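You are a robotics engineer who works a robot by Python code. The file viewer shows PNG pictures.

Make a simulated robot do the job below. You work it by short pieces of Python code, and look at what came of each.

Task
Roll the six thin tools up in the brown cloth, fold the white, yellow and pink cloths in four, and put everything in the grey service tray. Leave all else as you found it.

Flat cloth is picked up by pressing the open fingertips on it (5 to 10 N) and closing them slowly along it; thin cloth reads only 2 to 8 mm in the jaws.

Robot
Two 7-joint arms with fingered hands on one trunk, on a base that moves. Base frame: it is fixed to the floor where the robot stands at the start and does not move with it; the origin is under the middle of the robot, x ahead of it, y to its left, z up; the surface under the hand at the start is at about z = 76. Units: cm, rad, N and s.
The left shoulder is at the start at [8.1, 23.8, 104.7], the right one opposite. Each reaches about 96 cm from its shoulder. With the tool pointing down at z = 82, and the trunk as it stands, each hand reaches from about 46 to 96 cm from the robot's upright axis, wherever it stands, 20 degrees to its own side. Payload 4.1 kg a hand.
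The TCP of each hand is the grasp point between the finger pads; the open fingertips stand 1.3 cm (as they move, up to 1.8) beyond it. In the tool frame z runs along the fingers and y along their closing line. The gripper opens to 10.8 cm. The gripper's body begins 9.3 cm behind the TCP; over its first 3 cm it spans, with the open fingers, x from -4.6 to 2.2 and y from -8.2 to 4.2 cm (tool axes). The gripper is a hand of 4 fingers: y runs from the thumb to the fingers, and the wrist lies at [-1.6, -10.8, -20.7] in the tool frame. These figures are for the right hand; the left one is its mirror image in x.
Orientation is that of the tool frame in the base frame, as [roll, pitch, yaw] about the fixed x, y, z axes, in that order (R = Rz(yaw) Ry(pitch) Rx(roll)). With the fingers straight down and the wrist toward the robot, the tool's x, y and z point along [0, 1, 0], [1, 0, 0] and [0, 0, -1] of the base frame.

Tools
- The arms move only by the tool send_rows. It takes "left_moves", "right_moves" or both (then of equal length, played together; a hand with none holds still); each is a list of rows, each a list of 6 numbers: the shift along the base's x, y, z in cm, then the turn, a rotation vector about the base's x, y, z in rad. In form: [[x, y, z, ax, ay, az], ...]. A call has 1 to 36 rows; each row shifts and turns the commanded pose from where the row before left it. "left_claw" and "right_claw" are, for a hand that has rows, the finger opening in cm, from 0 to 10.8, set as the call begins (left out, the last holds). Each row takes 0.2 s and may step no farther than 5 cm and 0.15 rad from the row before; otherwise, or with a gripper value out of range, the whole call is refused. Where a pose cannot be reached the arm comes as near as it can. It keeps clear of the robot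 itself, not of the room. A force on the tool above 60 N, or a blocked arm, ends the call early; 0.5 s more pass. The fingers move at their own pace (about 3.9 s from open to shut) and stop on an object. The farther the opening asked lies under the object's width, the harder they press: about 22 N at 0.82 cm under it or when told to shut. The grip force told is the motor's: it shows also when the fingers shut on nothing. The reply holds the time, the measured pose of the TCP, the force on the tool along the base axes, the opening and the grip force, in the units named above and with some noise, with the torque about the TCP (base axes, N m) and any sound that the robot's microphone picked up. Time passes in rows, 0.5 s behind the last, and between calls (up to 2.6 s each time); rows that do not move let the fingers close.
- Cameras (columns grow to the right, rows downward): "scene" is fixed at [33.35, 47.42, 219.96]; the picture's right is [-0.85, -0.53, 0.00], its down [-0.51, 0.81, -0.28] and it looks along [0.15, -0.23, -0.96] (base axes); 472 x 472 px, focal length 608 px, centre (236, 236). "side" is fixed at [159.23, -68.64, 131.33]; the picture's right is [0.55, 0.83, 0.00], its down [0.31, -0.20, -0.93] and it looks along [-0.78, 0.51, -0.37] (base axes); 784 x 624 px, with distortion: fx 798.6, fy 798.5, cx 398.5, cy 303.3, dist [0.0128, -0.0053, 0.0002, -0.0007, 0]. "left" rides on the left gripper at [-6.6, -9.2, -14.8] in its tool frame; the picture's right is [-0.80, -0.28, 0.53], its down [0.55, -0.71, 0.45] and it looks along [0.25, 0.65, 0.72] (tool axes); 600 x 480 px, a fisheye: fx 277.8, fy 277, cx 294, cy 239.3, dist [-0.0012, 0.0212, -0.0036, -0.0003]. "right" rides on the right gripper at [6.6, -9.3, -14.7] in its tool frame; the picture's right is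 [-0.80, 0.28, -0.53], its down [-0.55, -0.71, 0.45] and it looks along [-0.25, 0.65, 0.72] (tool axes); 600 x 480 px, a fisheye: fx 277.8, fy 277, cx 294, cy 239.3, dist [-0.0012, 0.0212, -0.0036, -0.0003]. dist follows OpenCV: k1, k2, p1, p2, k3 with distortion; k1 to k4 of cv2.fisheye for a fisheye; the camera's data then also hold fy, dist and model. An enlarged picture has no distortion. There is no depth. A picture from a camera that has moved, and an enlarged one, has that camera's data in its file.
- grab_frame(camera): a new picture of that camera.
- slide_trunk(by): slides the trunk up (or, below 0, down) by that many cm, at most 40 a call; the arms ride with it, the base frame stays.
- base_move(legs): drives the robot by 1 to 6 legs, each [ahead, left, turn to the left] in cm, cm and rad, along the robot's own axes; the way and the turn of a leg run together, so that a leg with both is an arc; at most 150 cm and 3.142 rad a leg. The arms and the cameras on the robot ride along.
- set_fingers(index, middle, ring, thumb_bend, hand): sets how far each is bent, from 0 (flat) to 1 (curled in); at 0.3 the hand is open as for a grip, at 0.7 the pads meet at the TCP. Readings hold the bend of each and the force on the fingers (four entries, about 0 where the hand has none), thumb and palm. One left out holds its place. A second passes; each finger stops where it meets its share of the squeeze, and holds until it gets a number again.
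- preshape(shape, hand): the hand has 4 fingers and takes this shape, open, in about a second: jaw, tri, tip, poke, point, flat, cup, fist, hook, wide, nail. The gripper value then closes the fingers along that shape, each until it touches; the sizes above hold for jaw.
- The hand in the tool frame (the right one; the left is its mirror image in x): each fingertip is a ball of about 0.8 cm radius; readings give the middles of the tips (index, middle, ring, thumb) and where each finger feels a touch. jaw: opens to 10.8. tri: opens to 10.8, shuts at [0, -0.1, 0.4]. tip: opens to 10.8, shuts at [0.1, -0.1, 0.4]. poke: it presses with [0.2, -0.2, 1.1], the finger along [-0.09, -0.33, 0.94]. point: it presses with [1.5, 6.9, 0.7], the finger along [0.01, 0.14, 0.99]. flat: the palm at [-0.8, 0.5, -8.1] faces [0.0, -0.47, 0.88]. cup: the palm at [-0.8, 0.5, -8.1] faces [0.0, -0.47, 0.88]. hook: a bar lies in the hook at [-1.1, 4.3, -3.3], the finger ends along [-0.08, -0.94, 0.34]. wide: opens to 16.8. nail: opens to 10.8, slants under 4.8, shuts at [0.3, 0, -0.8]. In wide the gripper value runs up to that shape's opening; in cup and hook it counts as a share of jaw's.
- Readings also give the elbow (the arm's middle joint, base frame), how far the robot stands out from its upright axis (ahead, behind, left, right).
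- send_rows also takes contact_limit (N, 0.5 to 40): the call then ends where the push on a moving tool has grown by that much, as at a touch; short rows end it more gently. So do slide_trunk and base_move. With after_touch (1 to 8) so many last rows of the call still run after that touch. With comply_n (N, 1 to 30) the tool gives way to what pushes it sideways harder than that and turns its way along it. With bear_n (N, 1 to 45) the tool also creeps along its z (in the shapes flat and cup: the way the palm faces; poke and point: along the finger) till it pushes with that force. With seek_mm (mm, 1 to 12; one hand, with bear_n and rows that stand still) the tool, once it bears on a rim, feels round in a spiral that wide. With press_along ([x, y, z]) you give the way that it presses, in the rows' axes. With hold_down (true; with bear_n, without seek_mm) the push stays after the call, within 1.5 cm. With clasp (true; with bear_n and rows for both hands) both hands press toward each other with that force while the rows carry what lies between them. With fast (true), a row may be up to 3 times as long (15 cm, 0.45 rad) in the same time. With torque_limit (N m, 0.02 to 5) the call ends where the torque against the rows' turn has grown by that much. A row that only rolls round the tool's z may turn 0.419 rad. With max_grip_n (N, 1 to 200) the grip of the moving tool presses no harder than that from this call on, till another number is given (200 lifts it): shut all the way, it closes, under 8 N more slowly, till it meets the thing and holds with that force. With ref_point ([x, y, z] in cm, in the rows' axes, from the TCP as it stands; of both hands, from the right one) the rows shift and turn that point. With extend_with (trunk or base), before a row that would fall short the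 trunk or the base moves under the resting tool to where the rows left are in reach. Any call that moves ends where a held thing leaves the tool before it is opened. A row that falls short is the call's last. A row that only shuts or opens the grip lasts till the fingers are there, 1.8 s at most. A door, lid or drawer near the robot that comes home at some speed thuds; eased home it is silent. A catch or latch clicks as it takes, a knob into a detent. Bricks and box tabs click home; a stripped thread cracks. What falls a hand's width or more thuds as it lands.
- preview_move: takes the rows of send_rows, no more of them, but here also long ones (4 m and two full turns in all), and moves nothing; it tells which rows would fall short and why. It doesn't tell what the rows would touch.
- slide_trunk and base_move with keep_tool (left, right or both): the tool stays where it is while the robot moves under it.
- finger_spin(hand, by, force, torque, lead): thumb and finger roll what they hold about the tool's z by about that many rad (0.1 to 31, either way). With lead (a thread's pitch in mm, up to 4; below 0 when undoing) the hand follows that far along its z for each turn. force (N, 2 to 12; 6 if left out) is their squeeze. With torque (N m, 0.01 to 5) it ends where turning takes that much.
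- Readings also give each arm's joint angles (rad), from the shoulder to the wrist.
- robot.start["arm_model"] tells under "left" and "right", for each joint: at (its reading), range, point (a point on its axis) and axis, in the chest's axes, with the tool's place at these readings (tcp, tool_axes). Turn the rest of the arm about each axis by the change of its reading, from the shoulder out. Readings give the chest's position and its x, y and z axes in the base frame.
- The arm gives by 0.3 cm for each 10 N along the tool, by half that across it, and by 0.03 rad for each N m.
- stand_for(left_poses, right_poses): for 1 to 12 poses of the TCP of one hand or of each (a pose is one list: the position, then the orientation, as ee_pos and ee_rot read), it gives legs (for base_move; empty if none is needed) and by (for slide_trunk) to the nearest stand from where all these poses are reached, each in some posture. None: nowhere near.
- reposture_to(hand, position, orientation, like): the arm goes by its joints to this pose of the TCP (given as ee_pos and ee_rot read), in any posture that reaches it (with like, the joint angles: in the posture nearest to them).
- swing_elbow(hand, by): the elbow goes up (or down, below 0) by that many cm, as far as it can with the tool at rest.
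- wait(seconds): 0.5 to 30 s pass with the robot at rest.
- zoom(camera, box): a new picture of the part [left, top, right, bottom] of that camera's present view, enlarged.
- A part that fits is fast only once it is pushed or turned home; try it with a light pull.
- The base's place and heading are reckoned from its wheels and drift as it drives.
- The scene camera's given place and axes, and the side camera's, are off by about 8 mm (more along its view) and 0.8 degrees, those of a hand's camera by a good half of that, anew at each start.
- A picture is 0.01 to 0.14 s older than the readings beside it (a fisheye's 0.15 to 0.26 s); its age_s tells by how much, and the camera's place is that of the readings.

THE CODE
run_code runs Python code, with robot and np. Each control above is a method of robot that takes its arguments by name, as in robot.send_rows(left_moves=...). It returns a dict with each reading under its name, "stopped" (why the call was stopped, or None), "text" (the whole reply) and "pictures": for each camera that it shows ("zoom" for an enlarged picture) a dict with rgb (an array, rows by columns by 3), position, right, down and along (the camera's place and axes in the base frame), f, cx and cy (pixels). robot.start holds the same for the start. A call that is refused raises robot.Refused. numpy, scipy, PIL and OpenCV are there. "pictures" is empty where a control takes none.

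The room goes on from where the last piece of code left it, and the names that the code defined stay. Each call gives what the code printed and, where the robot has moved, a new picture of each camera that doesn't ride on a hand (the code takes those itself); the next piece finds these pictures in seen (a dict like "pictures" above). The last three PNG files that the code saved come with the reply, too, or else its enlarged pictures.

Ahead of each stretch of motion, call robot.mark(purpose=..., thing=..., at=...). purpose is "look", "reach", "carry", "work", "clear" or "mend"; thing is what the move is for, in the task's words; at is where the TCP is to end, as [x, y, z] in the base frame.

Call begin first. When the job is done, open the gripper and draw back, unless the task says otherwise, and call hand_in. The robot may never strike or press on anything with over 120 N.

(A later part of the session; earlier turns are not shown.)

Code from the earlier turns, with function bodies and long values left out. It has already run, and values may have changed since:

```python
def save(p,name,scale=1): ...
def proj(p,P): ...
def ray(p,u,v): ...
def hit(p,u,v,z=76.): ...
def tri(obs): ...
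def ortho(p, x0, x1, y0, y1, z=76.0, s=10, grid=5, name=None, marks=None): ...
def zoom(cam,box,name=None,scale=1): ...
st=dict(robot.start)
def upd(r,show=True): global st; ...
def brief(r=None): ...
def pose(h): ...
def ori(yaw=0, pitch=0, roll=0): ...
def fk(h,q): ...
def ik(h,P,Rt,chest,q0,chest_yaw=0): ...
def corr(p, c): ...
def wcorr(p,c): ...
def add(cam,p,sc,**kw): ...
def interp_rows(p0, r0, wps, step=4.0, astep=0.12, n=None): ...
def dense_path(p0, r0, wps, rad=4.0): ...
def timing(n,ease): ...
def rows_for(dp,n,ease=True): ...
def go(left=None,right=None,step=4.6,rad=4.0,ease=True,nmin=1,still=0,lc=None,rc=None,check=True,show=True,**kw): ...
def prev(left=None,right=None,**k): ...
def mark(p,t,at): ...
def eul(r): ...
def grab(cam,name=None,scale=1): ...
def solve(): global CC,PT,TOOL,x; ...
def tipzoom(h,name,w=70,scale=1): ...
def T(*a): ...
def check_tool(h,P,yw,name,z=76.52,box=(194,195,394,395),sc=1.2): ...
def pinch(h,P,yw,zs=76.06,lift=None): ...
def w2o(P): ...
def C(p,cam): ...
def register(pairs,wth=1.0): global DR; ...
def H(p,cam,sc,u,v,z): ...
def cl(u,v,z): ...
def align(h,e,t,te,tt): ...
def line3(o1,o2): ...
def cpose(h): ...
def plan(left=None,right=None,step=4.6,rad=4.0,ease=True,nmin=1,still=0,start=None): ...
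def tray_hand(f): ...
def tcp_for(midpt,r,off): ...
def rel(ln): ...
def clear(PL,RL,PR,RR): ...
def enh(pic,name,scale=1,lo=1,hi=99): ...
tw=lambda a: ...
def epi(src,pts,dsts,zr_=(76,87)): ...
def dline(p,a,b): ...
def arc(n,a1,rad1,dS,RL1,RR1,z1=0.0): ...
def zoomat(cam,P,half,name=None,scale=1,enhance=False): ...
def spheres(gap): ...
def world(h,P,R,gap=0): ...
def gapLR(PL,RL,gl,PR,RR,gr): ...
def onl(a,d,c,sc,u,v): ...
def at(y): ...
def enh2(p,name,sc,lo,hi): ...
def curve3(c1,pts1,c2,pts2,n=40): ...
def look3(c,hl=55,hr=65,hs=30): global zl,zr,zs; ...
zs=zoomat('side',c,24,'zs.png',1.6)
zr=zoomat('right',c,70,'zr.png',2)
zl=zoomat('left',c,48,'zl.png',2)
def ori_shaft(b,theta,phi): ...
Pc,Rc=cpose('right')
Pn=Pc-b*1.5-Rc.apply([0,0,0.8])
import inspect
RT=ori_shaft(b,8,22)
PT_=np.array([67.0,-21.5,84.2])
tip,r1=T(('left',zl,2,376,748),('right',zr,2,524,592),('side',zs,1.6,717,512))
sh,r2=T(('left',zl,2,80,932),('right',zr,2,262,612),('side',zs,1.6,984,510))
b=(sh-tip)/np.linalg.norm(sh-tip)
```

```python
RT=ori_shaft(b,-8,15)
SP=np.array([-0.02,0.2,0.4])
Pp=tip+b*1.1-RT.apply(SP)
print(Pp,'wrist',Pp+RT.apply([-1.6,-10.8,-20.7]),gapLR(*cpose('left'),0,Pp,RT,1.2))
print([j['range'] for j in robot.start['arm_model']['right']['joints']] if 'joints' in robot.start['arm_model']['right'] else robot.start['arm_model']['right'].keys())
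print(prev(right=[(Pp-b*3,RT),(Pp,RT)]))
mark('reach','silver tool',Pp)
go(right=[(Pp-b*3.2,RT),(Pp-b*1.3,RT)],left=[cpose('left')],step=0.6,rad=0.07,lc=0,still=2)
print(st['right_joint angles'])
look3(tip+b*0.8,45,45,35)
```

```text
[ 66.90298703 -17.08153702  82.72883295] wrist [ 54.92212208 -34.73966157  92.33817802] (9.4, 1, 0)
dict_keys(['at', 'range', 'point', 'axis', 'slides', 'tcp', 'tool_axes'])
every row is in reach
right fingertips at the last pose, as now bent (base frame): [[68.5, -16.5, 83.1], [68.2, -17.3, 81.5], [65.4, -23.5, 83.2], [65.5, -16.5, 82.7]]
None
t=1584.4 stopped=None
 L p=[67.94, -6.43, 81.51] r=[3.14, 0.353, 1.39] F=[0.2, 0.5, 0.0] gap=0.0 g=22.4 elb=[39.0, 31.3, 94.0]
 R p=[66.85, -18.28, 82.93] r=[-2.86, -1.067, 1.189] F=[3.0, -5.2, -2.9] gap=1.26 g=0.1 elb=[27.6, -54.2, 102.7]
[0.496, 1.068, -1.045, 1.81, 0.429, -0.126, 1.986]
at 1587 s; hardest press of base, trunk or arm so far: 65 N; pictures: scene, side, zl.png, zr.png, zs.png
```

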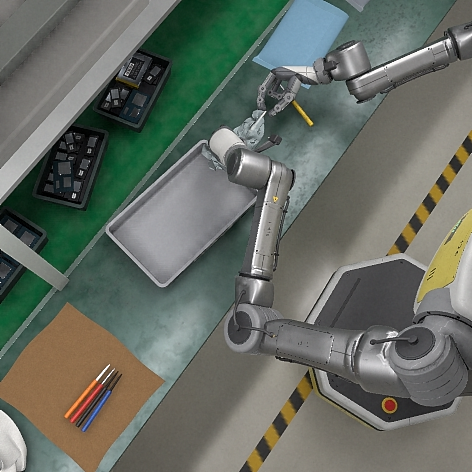

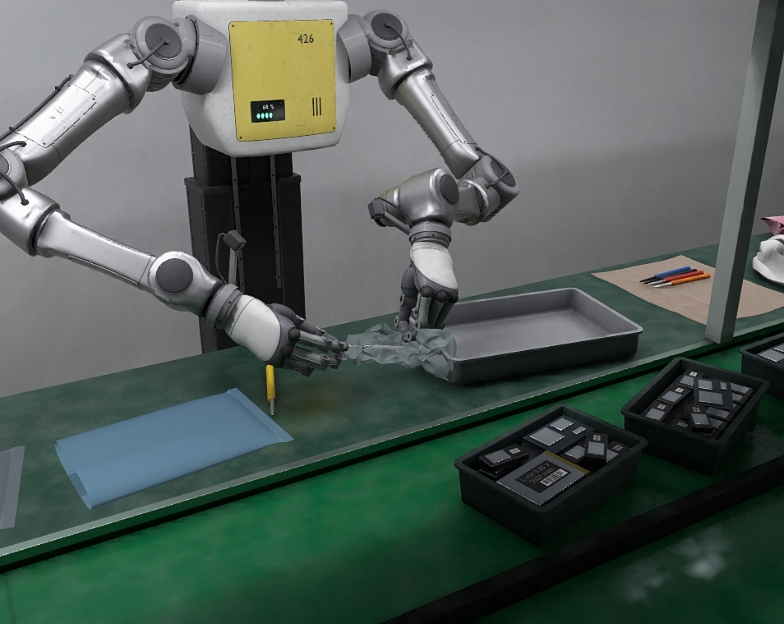

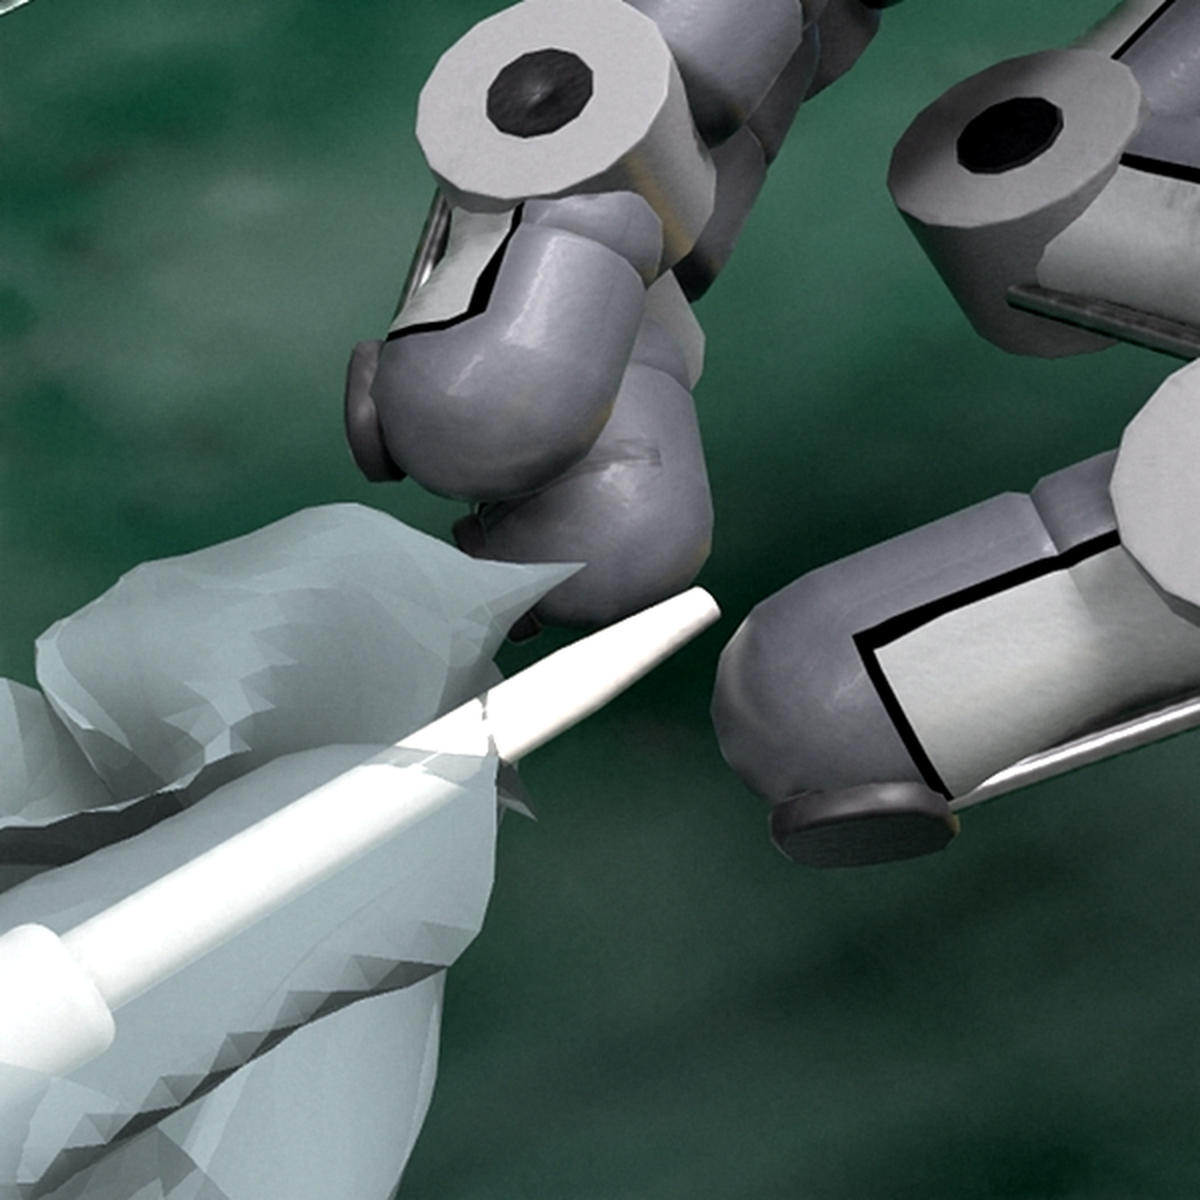

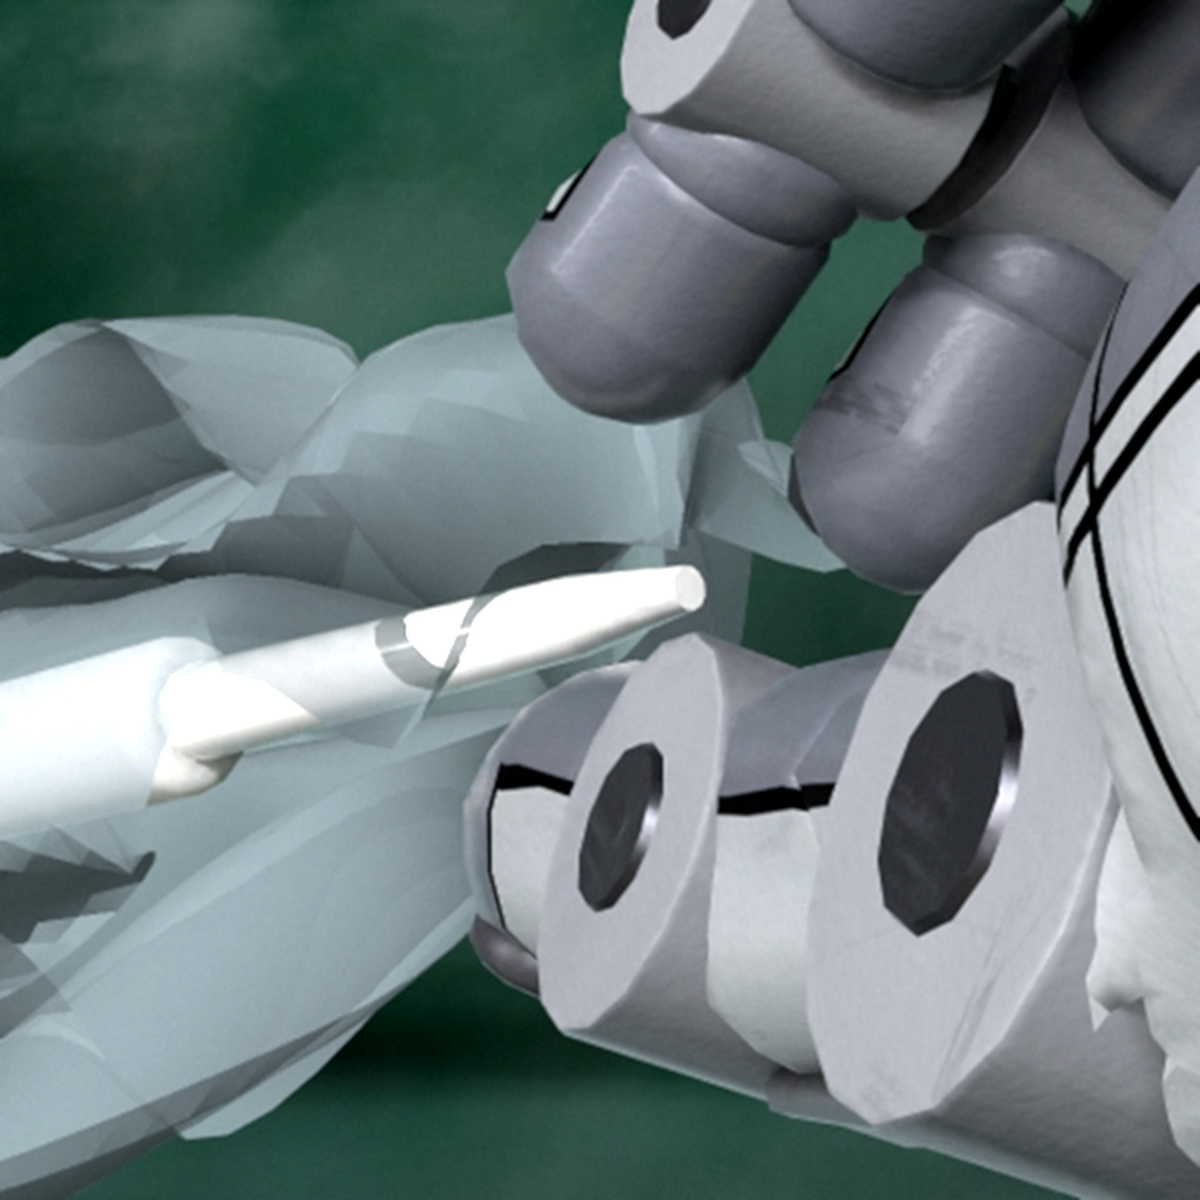

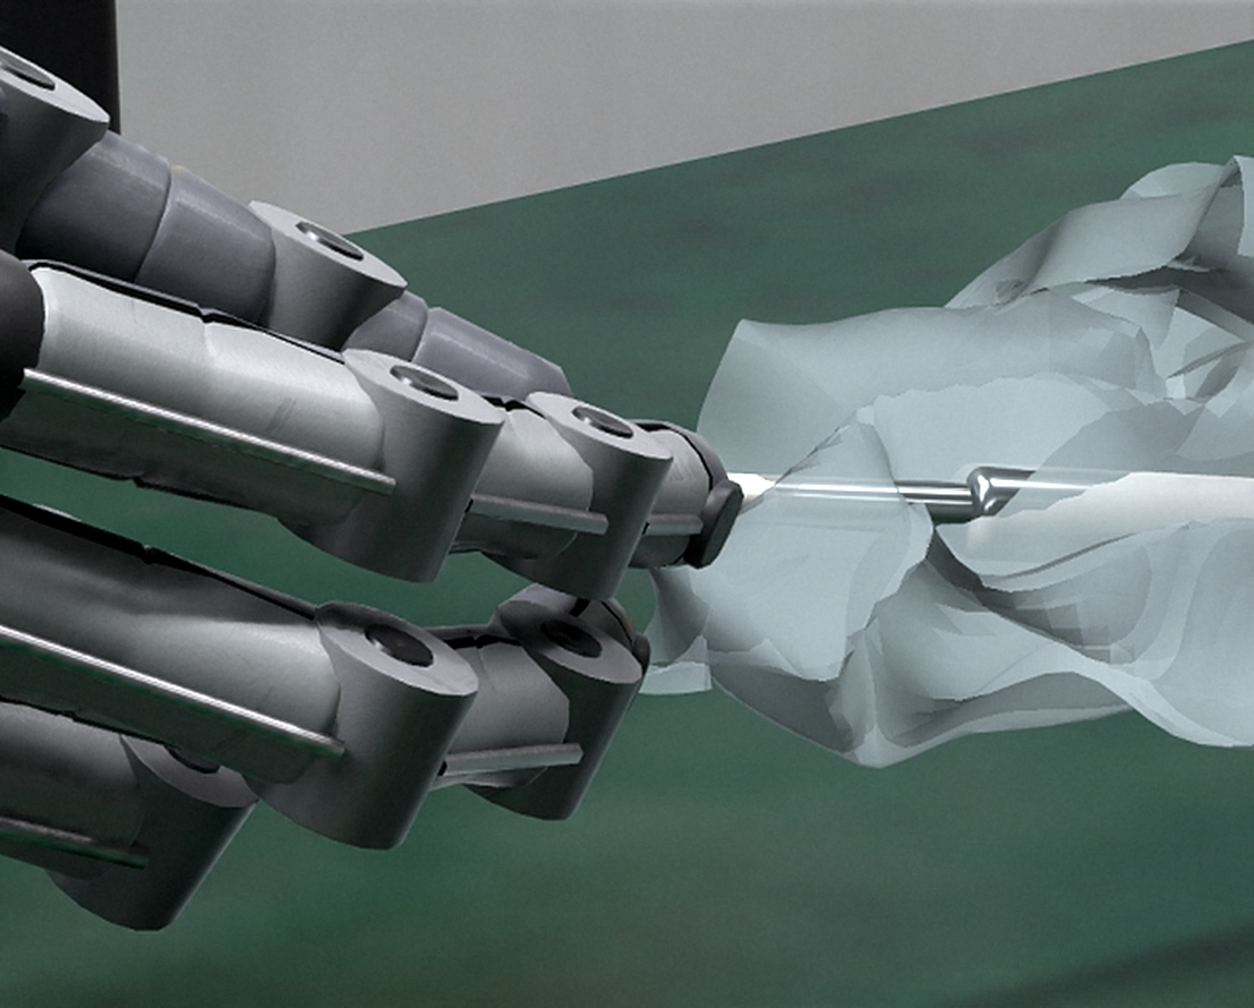

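```python
P,R=pose('right')
tip,r1=T(('left',zl,2,709,601),('right',zr,2,688,588))
sh,r2=T(('left',zl,2,82,975),('right',zr,2,190,715),('side',zs,1.6,982,497))
print(tip,r1,sh,r2,R.inv().apply(tip-P))
b=(sh-tip)/np.linalg.norm(sh-tip); print(b,R.inv().apply(b))
print('spike',R.inv().apply(T(('left',zl,2,586,563),('right',zr,2,682,545))[0]-P))
Pp=tip+b*1.05-RT.apply([-0.02,0.3,0.4]); print(Pp)
go(right=[(Pp,RT)],left=[cpose('left')],step=0.35,lc=0,still=1)
look3(tip+b*0.8,45,45,35)
```

```text
[ 66.61 -17.8   82.89] [0.1 0.1] [ 67.16 -13.27  81.72] [0.17 0.07 0.19] [ 0.13683843 -0.29373913  0.42964237]
[ 0.11675125  0.96160573 -0.24836175] [0.23428899 0.0209768  0.97194066]
spike [0.19732306 0.27683981 0.76695719]
[ 66.42053307 -17.09707158  82.87195663]
t=1591.6 stopped=None
 L p=[67.94, -6.42, 81.49] r=[3.142, 0.353, 1.391] F=[-0.1, 0.8, -0.5] gap=0.0 g=22.1 elb=[39.0, 31.3, 94.0]
 R p=[66.41, -17.1, 82.85] r=[-2.847, -1.071, 1.183] F=[2.4, -4.4, -2.5] gap=1.12 g=0.1 elb=[27.5, -53.8, 102.0]
at 1595 s; hardest press of base, trunk or arm so far: 65 N; pictures: scene, side, zl.png, zr.png, zs.png
```

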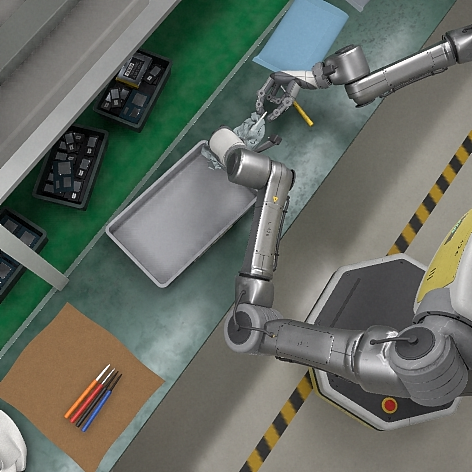

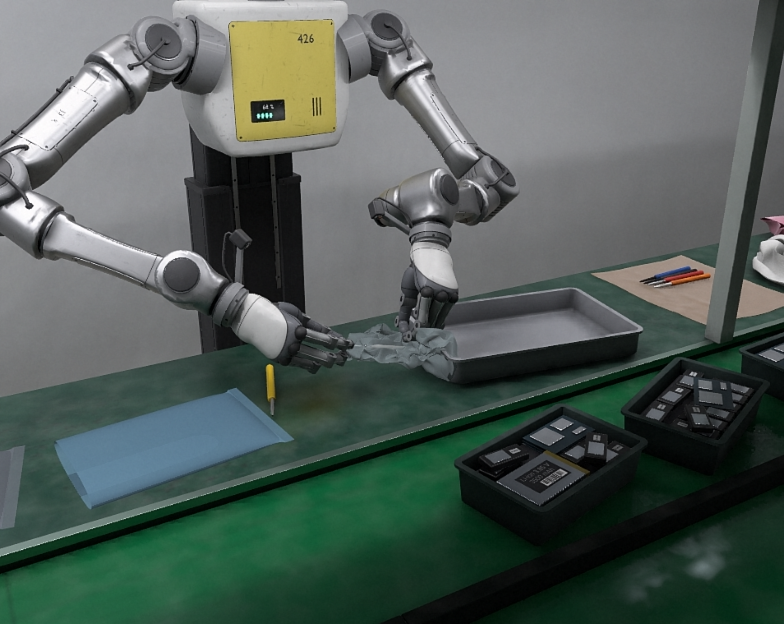

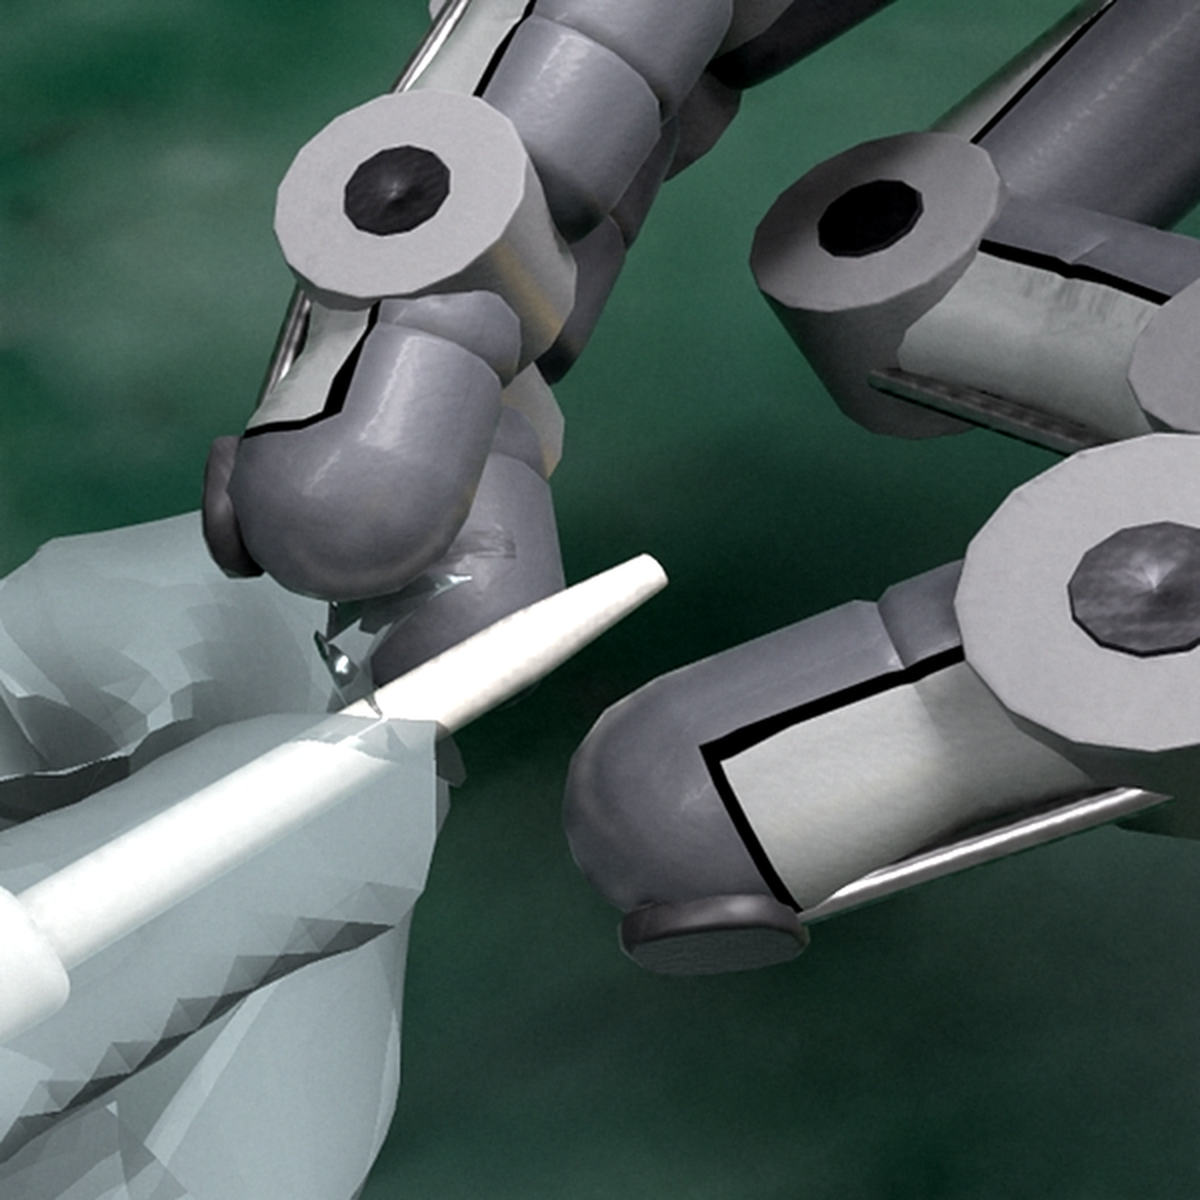

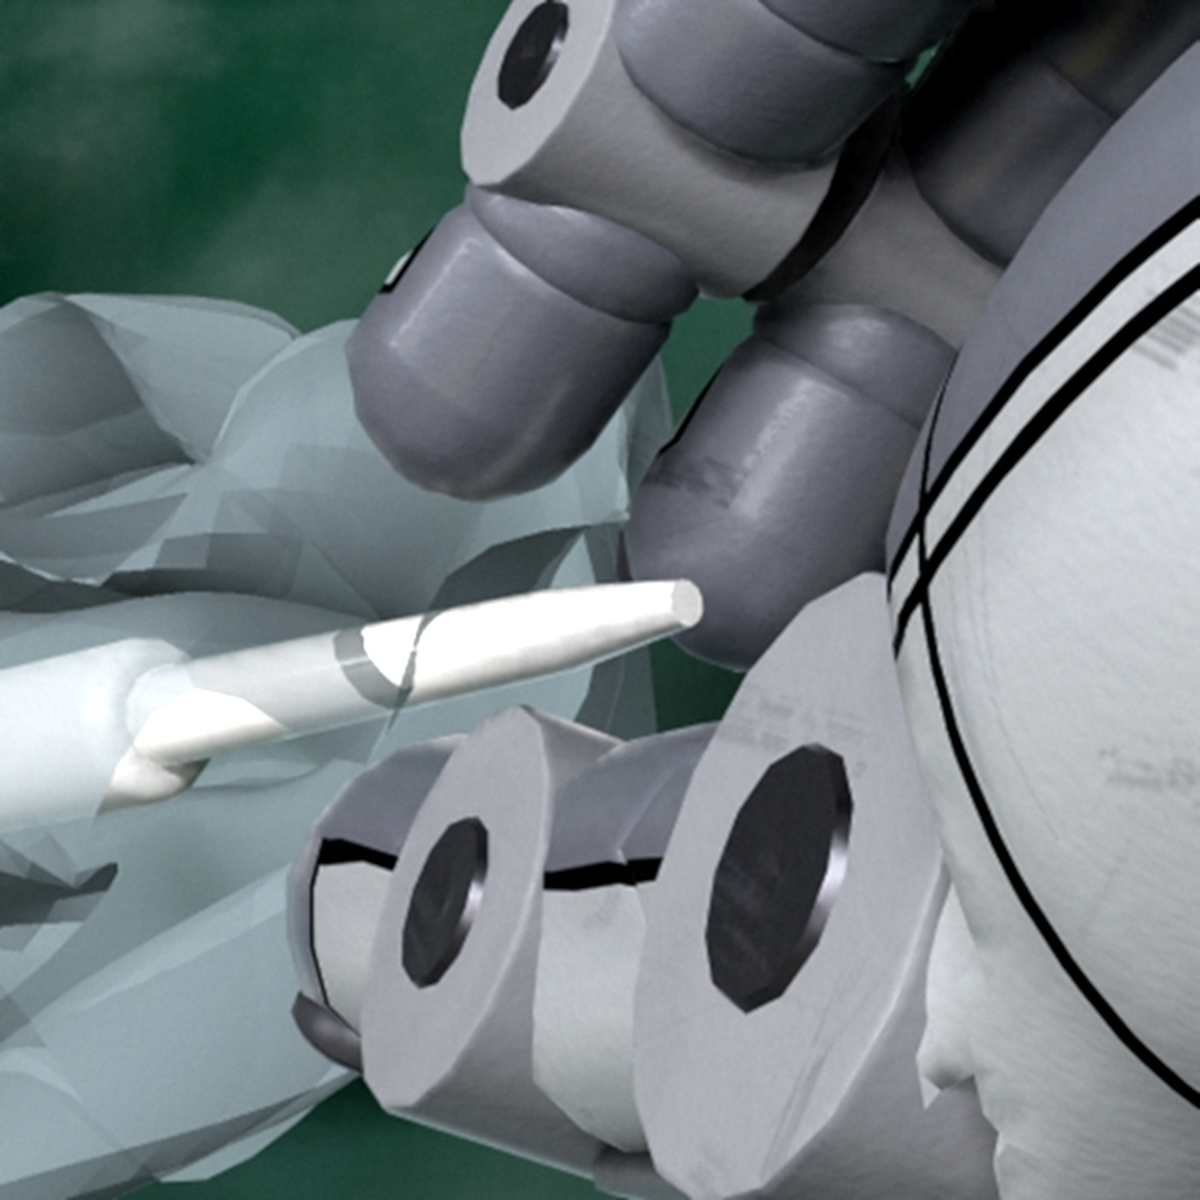

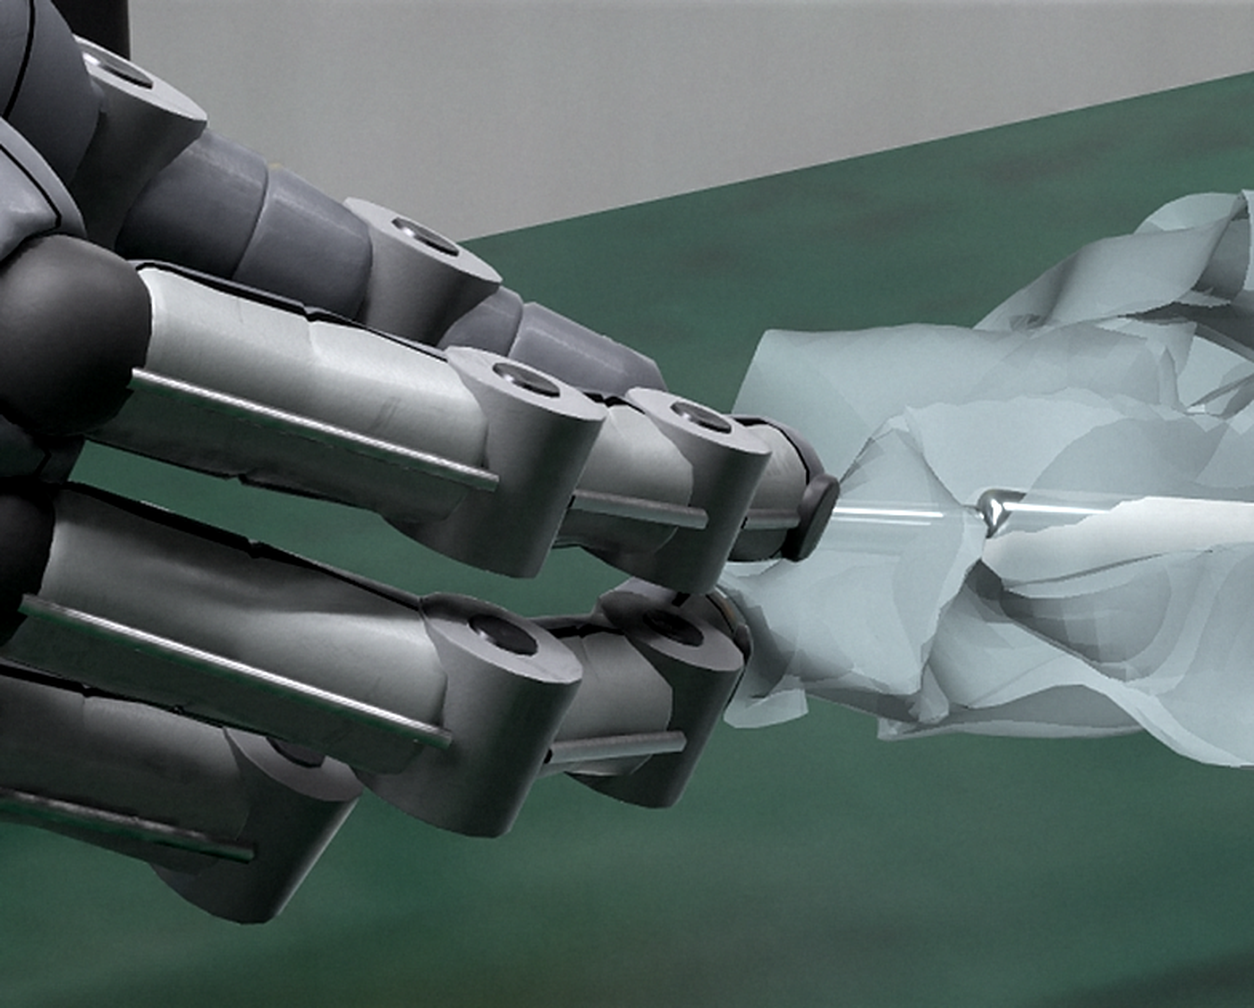

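```python
P,R=pose('right')
tip,r1=T(('left',zl,2,656,568),('right',zr,2,686,603))
sh,r2=T(('left',zl,2,38,940),('right',zr,2,160,715),('side',zs,1.6,993,512))
b=(sh-tip)/np.linalg.norm(sh-tip)
tt=R.inv().apply(tip-P); bt=R.inv().apply(b)
s=(0.4-tt[2])/bt[2]; cen=tt+bt*s
print(tip,r1,r2,'station',s,'centre',cen,st['right_fingertips'])
if abs(cen[0])<0.35 and abs(cen[1])<0.6:
    Pc,Rc=cpose('right')
    Pn=Pc+Rc.apply([cen[0]+0.02,0,0])+b*max(0,1.15-s)
    mark('work','silver tool',Pn)
    go(right=[(Pn,Rc)],left=[cpose('left')],lc=0,show=False)
    go(right=[cpose('right')],lc=None,rc=0,still=9,max_grip_n=7)
    print(st['right_finger forces'],st['right_fingertips'])
    look3(tip+b*0.8,45,45,35)
```

```text
[ 66.43 -17.69  82.92] [0.05 0.05] [0.12 0.1  0.19] station 0.9831809302569089 centre [0.03561413 0.12096852 0.4       ] [[0.84, 1.48, 0.33], [-0.81, 1.4, 0.49], [-2.74, -0.79, -5.96], [-0.01, -1.48, 0.42]]
t=1598.2 stopped=None
 L p=[67.94, -6.43, 81.49] r=[-3.142, 0.354, 1.391] F=[0.4, 0.6, -0.5] gap=0.0 g=21.5 elb=[39.0, 31.3, 94.0]
 R p=[66.44, -16.89, 82.83] r=[-2.847, -1.071, 1.183] F=[2.0, -4.1, -2.5] gap=0.0 g=2.9 elb=[27.6, -53.7, 101.9]
[0.1, 0.6, 0.0, 0.0, 0.0, 0.0] [[0.99, 0.33, 0.48], [-0.99, 0.3, 0.35], [-2.71, -0.6, -6.59], [0.14, -0.49, 0.27]]
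at 1601 s; hardest press of base, trunk or arm so far: 65 N; pictures: scene, side, zl.png, zr.png, zs.png
```

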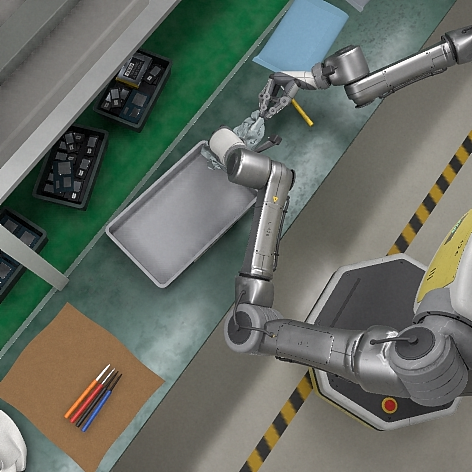

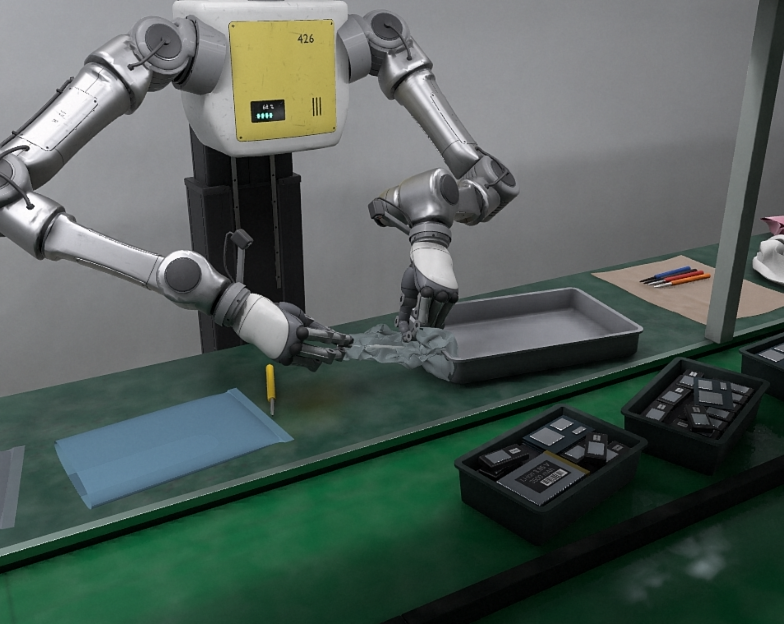

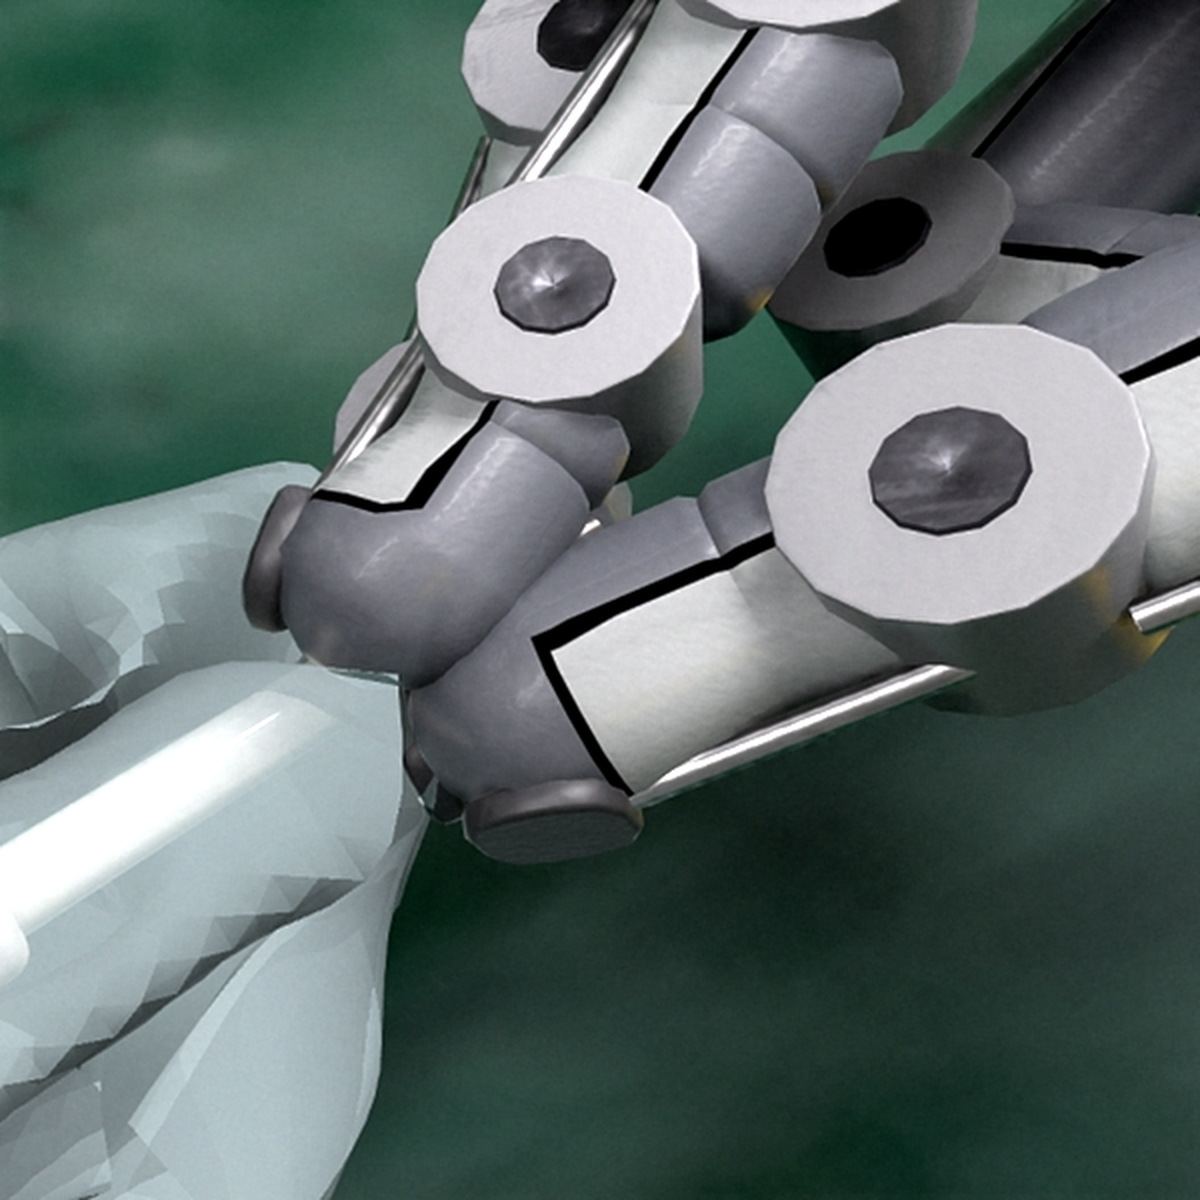

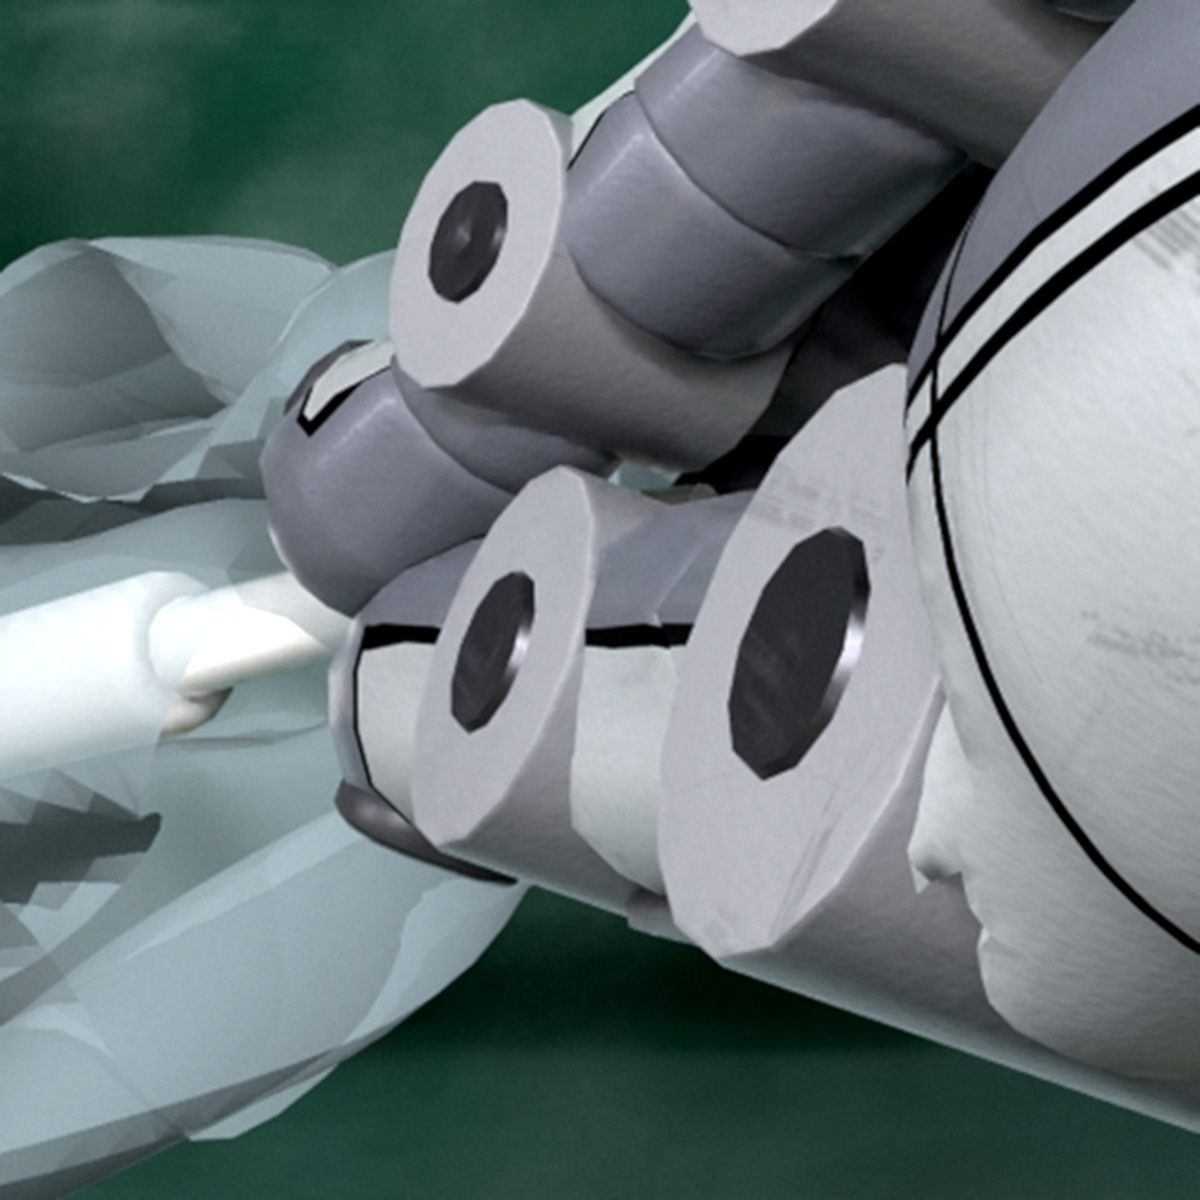

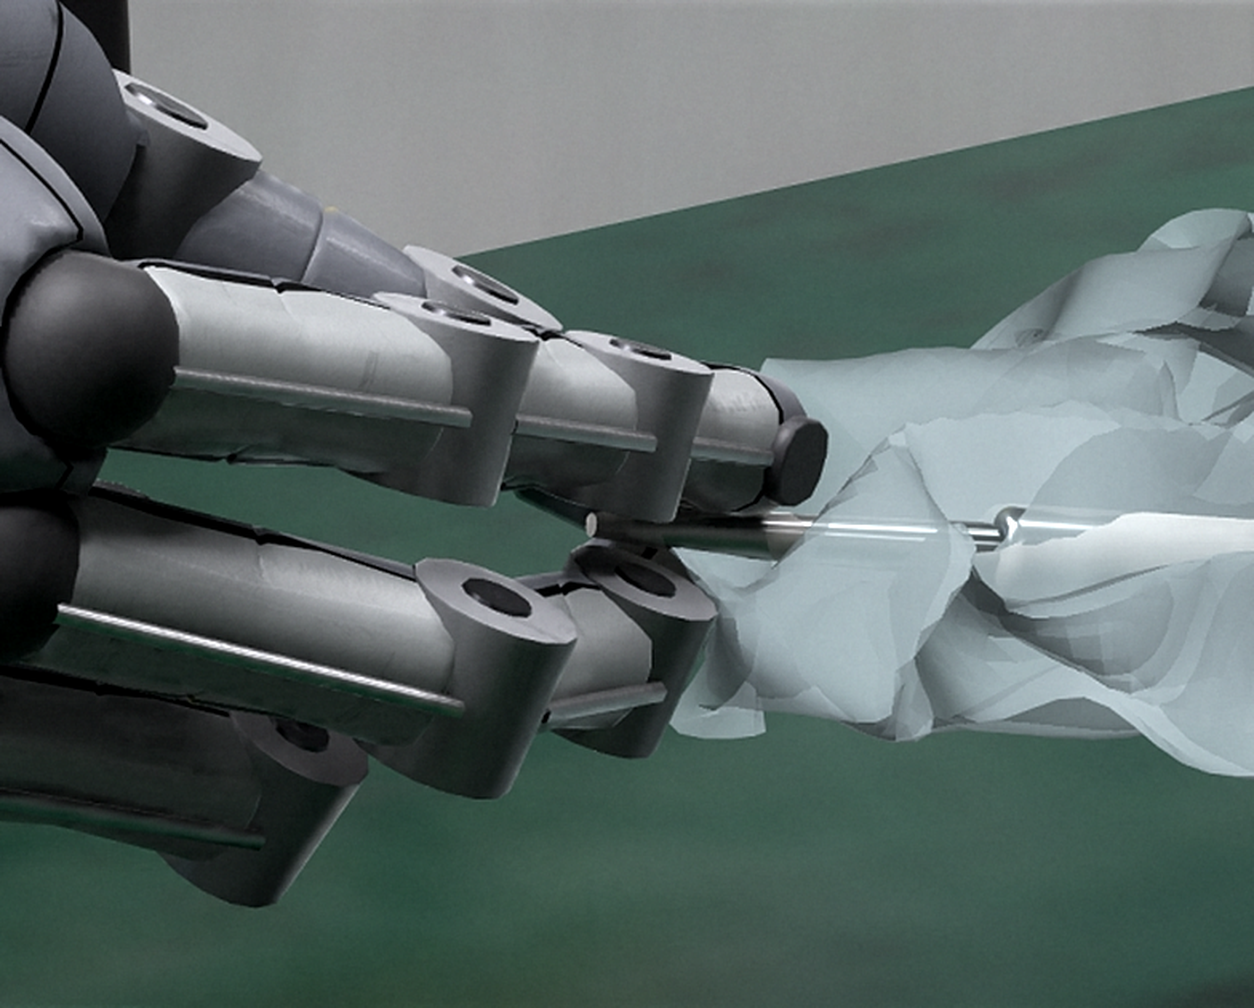

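```python
P,R=pose('right')
tip,r1=T(('left',zl,2,597,524),('right',zr,2,705,500),('side',zs,1.6,592,523))
sh,r2=T(('right',zr,2,175,640),('side',zs,1.6,1007,533),('left',zl,2,-10,905))
b=(sh-tip)/np.linalg.norm(sh-tip)
tt=R.inv().apply(tip-P); bt=R.inv().apply(b)
s=(0.4-tt[2])/bt[2]; cen=tt+bt*s
print(tip,r1,sh,r2,'station',s,'centre',cen,st['right_fingertips'])
r=robot.wait(seconds=0.5); upd(r,True); print(st['right_finger forces'],st['right_fingertips'],st['right_bend'])
print(r['text'])
```

```text
[ 66.84 -17.6   82.94] [0.08 0.03 0.07] [ 67.29 -13.16  81.84] [0.05 0.14 0.1 ] station 1.0918537279084972 centre [0.1120053  0.47552691 0.4       ] [[0.99, 0.33, 0.48], [-0.99, 0.3, 0.35], [-2.71, -0.6, -6.59], [0.14, -0.49, 0.27]]
t=1604.3 stopped=None
 L p=[67.94, -6.43, 81.5] r=[3.14, 0.354, 1.39] F=[0.1, 0.6, -0.3] gap=0.0 g=22.0 elb=[39.0, 31.3, 94.0]
 R p=[66.43, -16.89, 82.84] r=[-2.847, -1.071, 1.183] F=[1.9, -4.3, -2.5] gap=0.0 g=2.9 elb=[27.6, -53.7, 101.9]
[0.0, 0.9, 0.1, 0.0, 0.1, 0.1] [[0.99, 0.33, 0.48], [-0.99, 0.3, 0.35], [-2.71, -0.6, -6.59], [0.14, -0.49, 0.27]] [0.69, 0.71, 0.99, 0.7]
t: 1604.3
left_ee_pos: [67.94, -6.43, 81.5]
left_ee_rot: [3.14, 0.354, 1.39]
left_wrist_force: [0.1, 0.6, -0.3]
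left_mean force: [0.22, 0.7, -0.21]
left_torque: [-0.02, 0.11, -0.17]
left_finger_gap: 0.0
left_grasp_force: 22.0
left_shape: nail
left_bend: [0.74, 1.0, 1.0, 0.23]
left_finger forces: [0.0, 0.1, 0.1, 0.1, 0.1, 0.1]
left_fingertips: [[-0.22, 0.36, -0.62], [0.93, -0.15, -6.42], [2.78, -0.4, -7.08], [-0.21, -0.89, -0.95]]
left_joint angles: [0.757, 0.339, -0.976, 1.693, 0.41, -1.154, 1.192]
left_elbow: [39.0, 31.3, 94.0]
right_ee_pos: [66.43, -16.89, 82.84]
right_ee_rot: [-2.847, -1.071, 1.183]
right_wrist_force: [1.9, -4.3, -2.5]
right_mean force: [1.94, -4.27, -2.48]
right_torque: [0.64, 0.05, 0.28]
right_finger_gap: 0.0
right_grasp_force: 2.9
right_shape: tri
right_bend: [0.69, 0.71, 0.99, 0.7]
right_finger forces: [0.0, 0.9, 0.1, 0.0, 0.1, 0.1]
right_fingertips: [[0.99, 0.33, 0.48], [-0.99, 0.3, 0.35], [-2.71, -0.6, -6.59], [0.14, -0.49, 0.27]]
right_touch: [-, [-0.32, 0.42, 0.2], -, -]
right_joint angles: [0.487, 1.044, -1.035, 1.826, 0.419, -0.154, 1.984]
right_elbow: [27.6, -53.7, 101.9]
trunk travel left (down, up): [-69.9, 24.1]
robot x, y, heading: [3.25, 0.08, 0.015]
stands out: [70.0, 29.0, 38.0, 62.0]
chest position: [3.78, 0.07, 119.19]
chest axes: [[0.9999, 0.0154, -0.004], [-0.0154, 0.9999, 0.0014], [0.004, -0.0013, 1.0]]
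hardest press of base, trunk or arm so far: 65 N
stops so far: 1
at 1604 s; hardest press of base, trunk or arm so far: 65 N; pictures: scene, side
```

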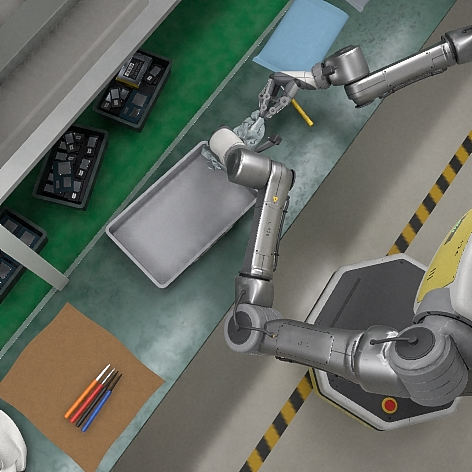

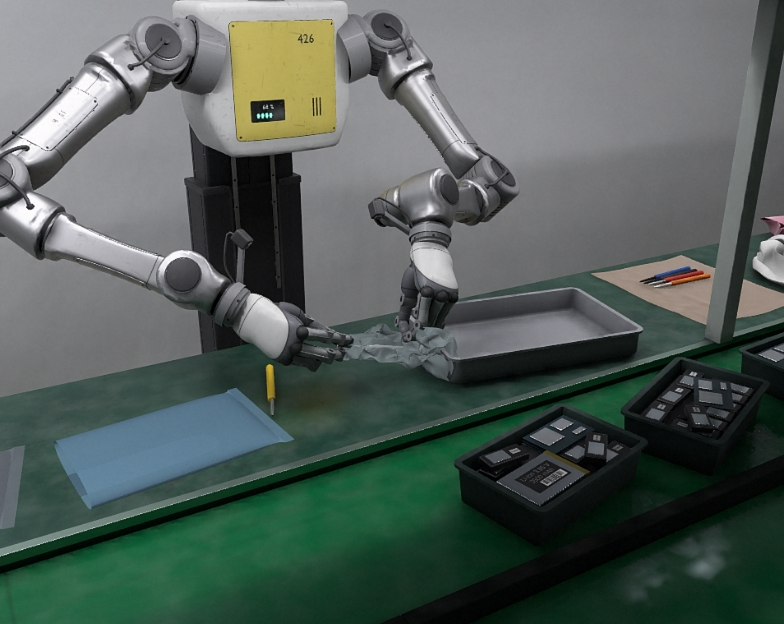

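```python
Pc,Rc=cpose('right')
mark('work','silver tool',Pc-b*1.6)
go(right=[(Pc-b*1.6+[0,0,-0.2],Rc)],step=0.25,still=2)
print(st['right_finger forces'],st['right_fingertips'])
look3(tip+b*0.8,55,55,40)
```

```text
t=1607.0 stopped=None
 L p=[67.94, -6.43, 81.49] r=[-3.142, 0.354, 1.391] F=[0.2, 0.5, -0.6] gap=0.0 g=21.9 elb=[39.0, 31.3, 94.0]
 R p=[66.29, -18.41, 83.1] r=[-2.847, -1.071, 1.183] F=[2.4, -1.2, -2.4] gap=0.0 g=2.5 elb=[27.2, -54.5, 103.0]
[0.1, 0.0, 0.1, 0.0, 0.0, 0.0] [[0.99, 0.45, 0.54], [-0.92, 0.27, 0.4], [-2.72, -0.58, -6.7], [0.19, -0.36, 0.23]]
at 1610 s; hardest press of base, trunk or arm so far: 65 N; pictures: scene, side, zl.png, zr.png, zs.png
```

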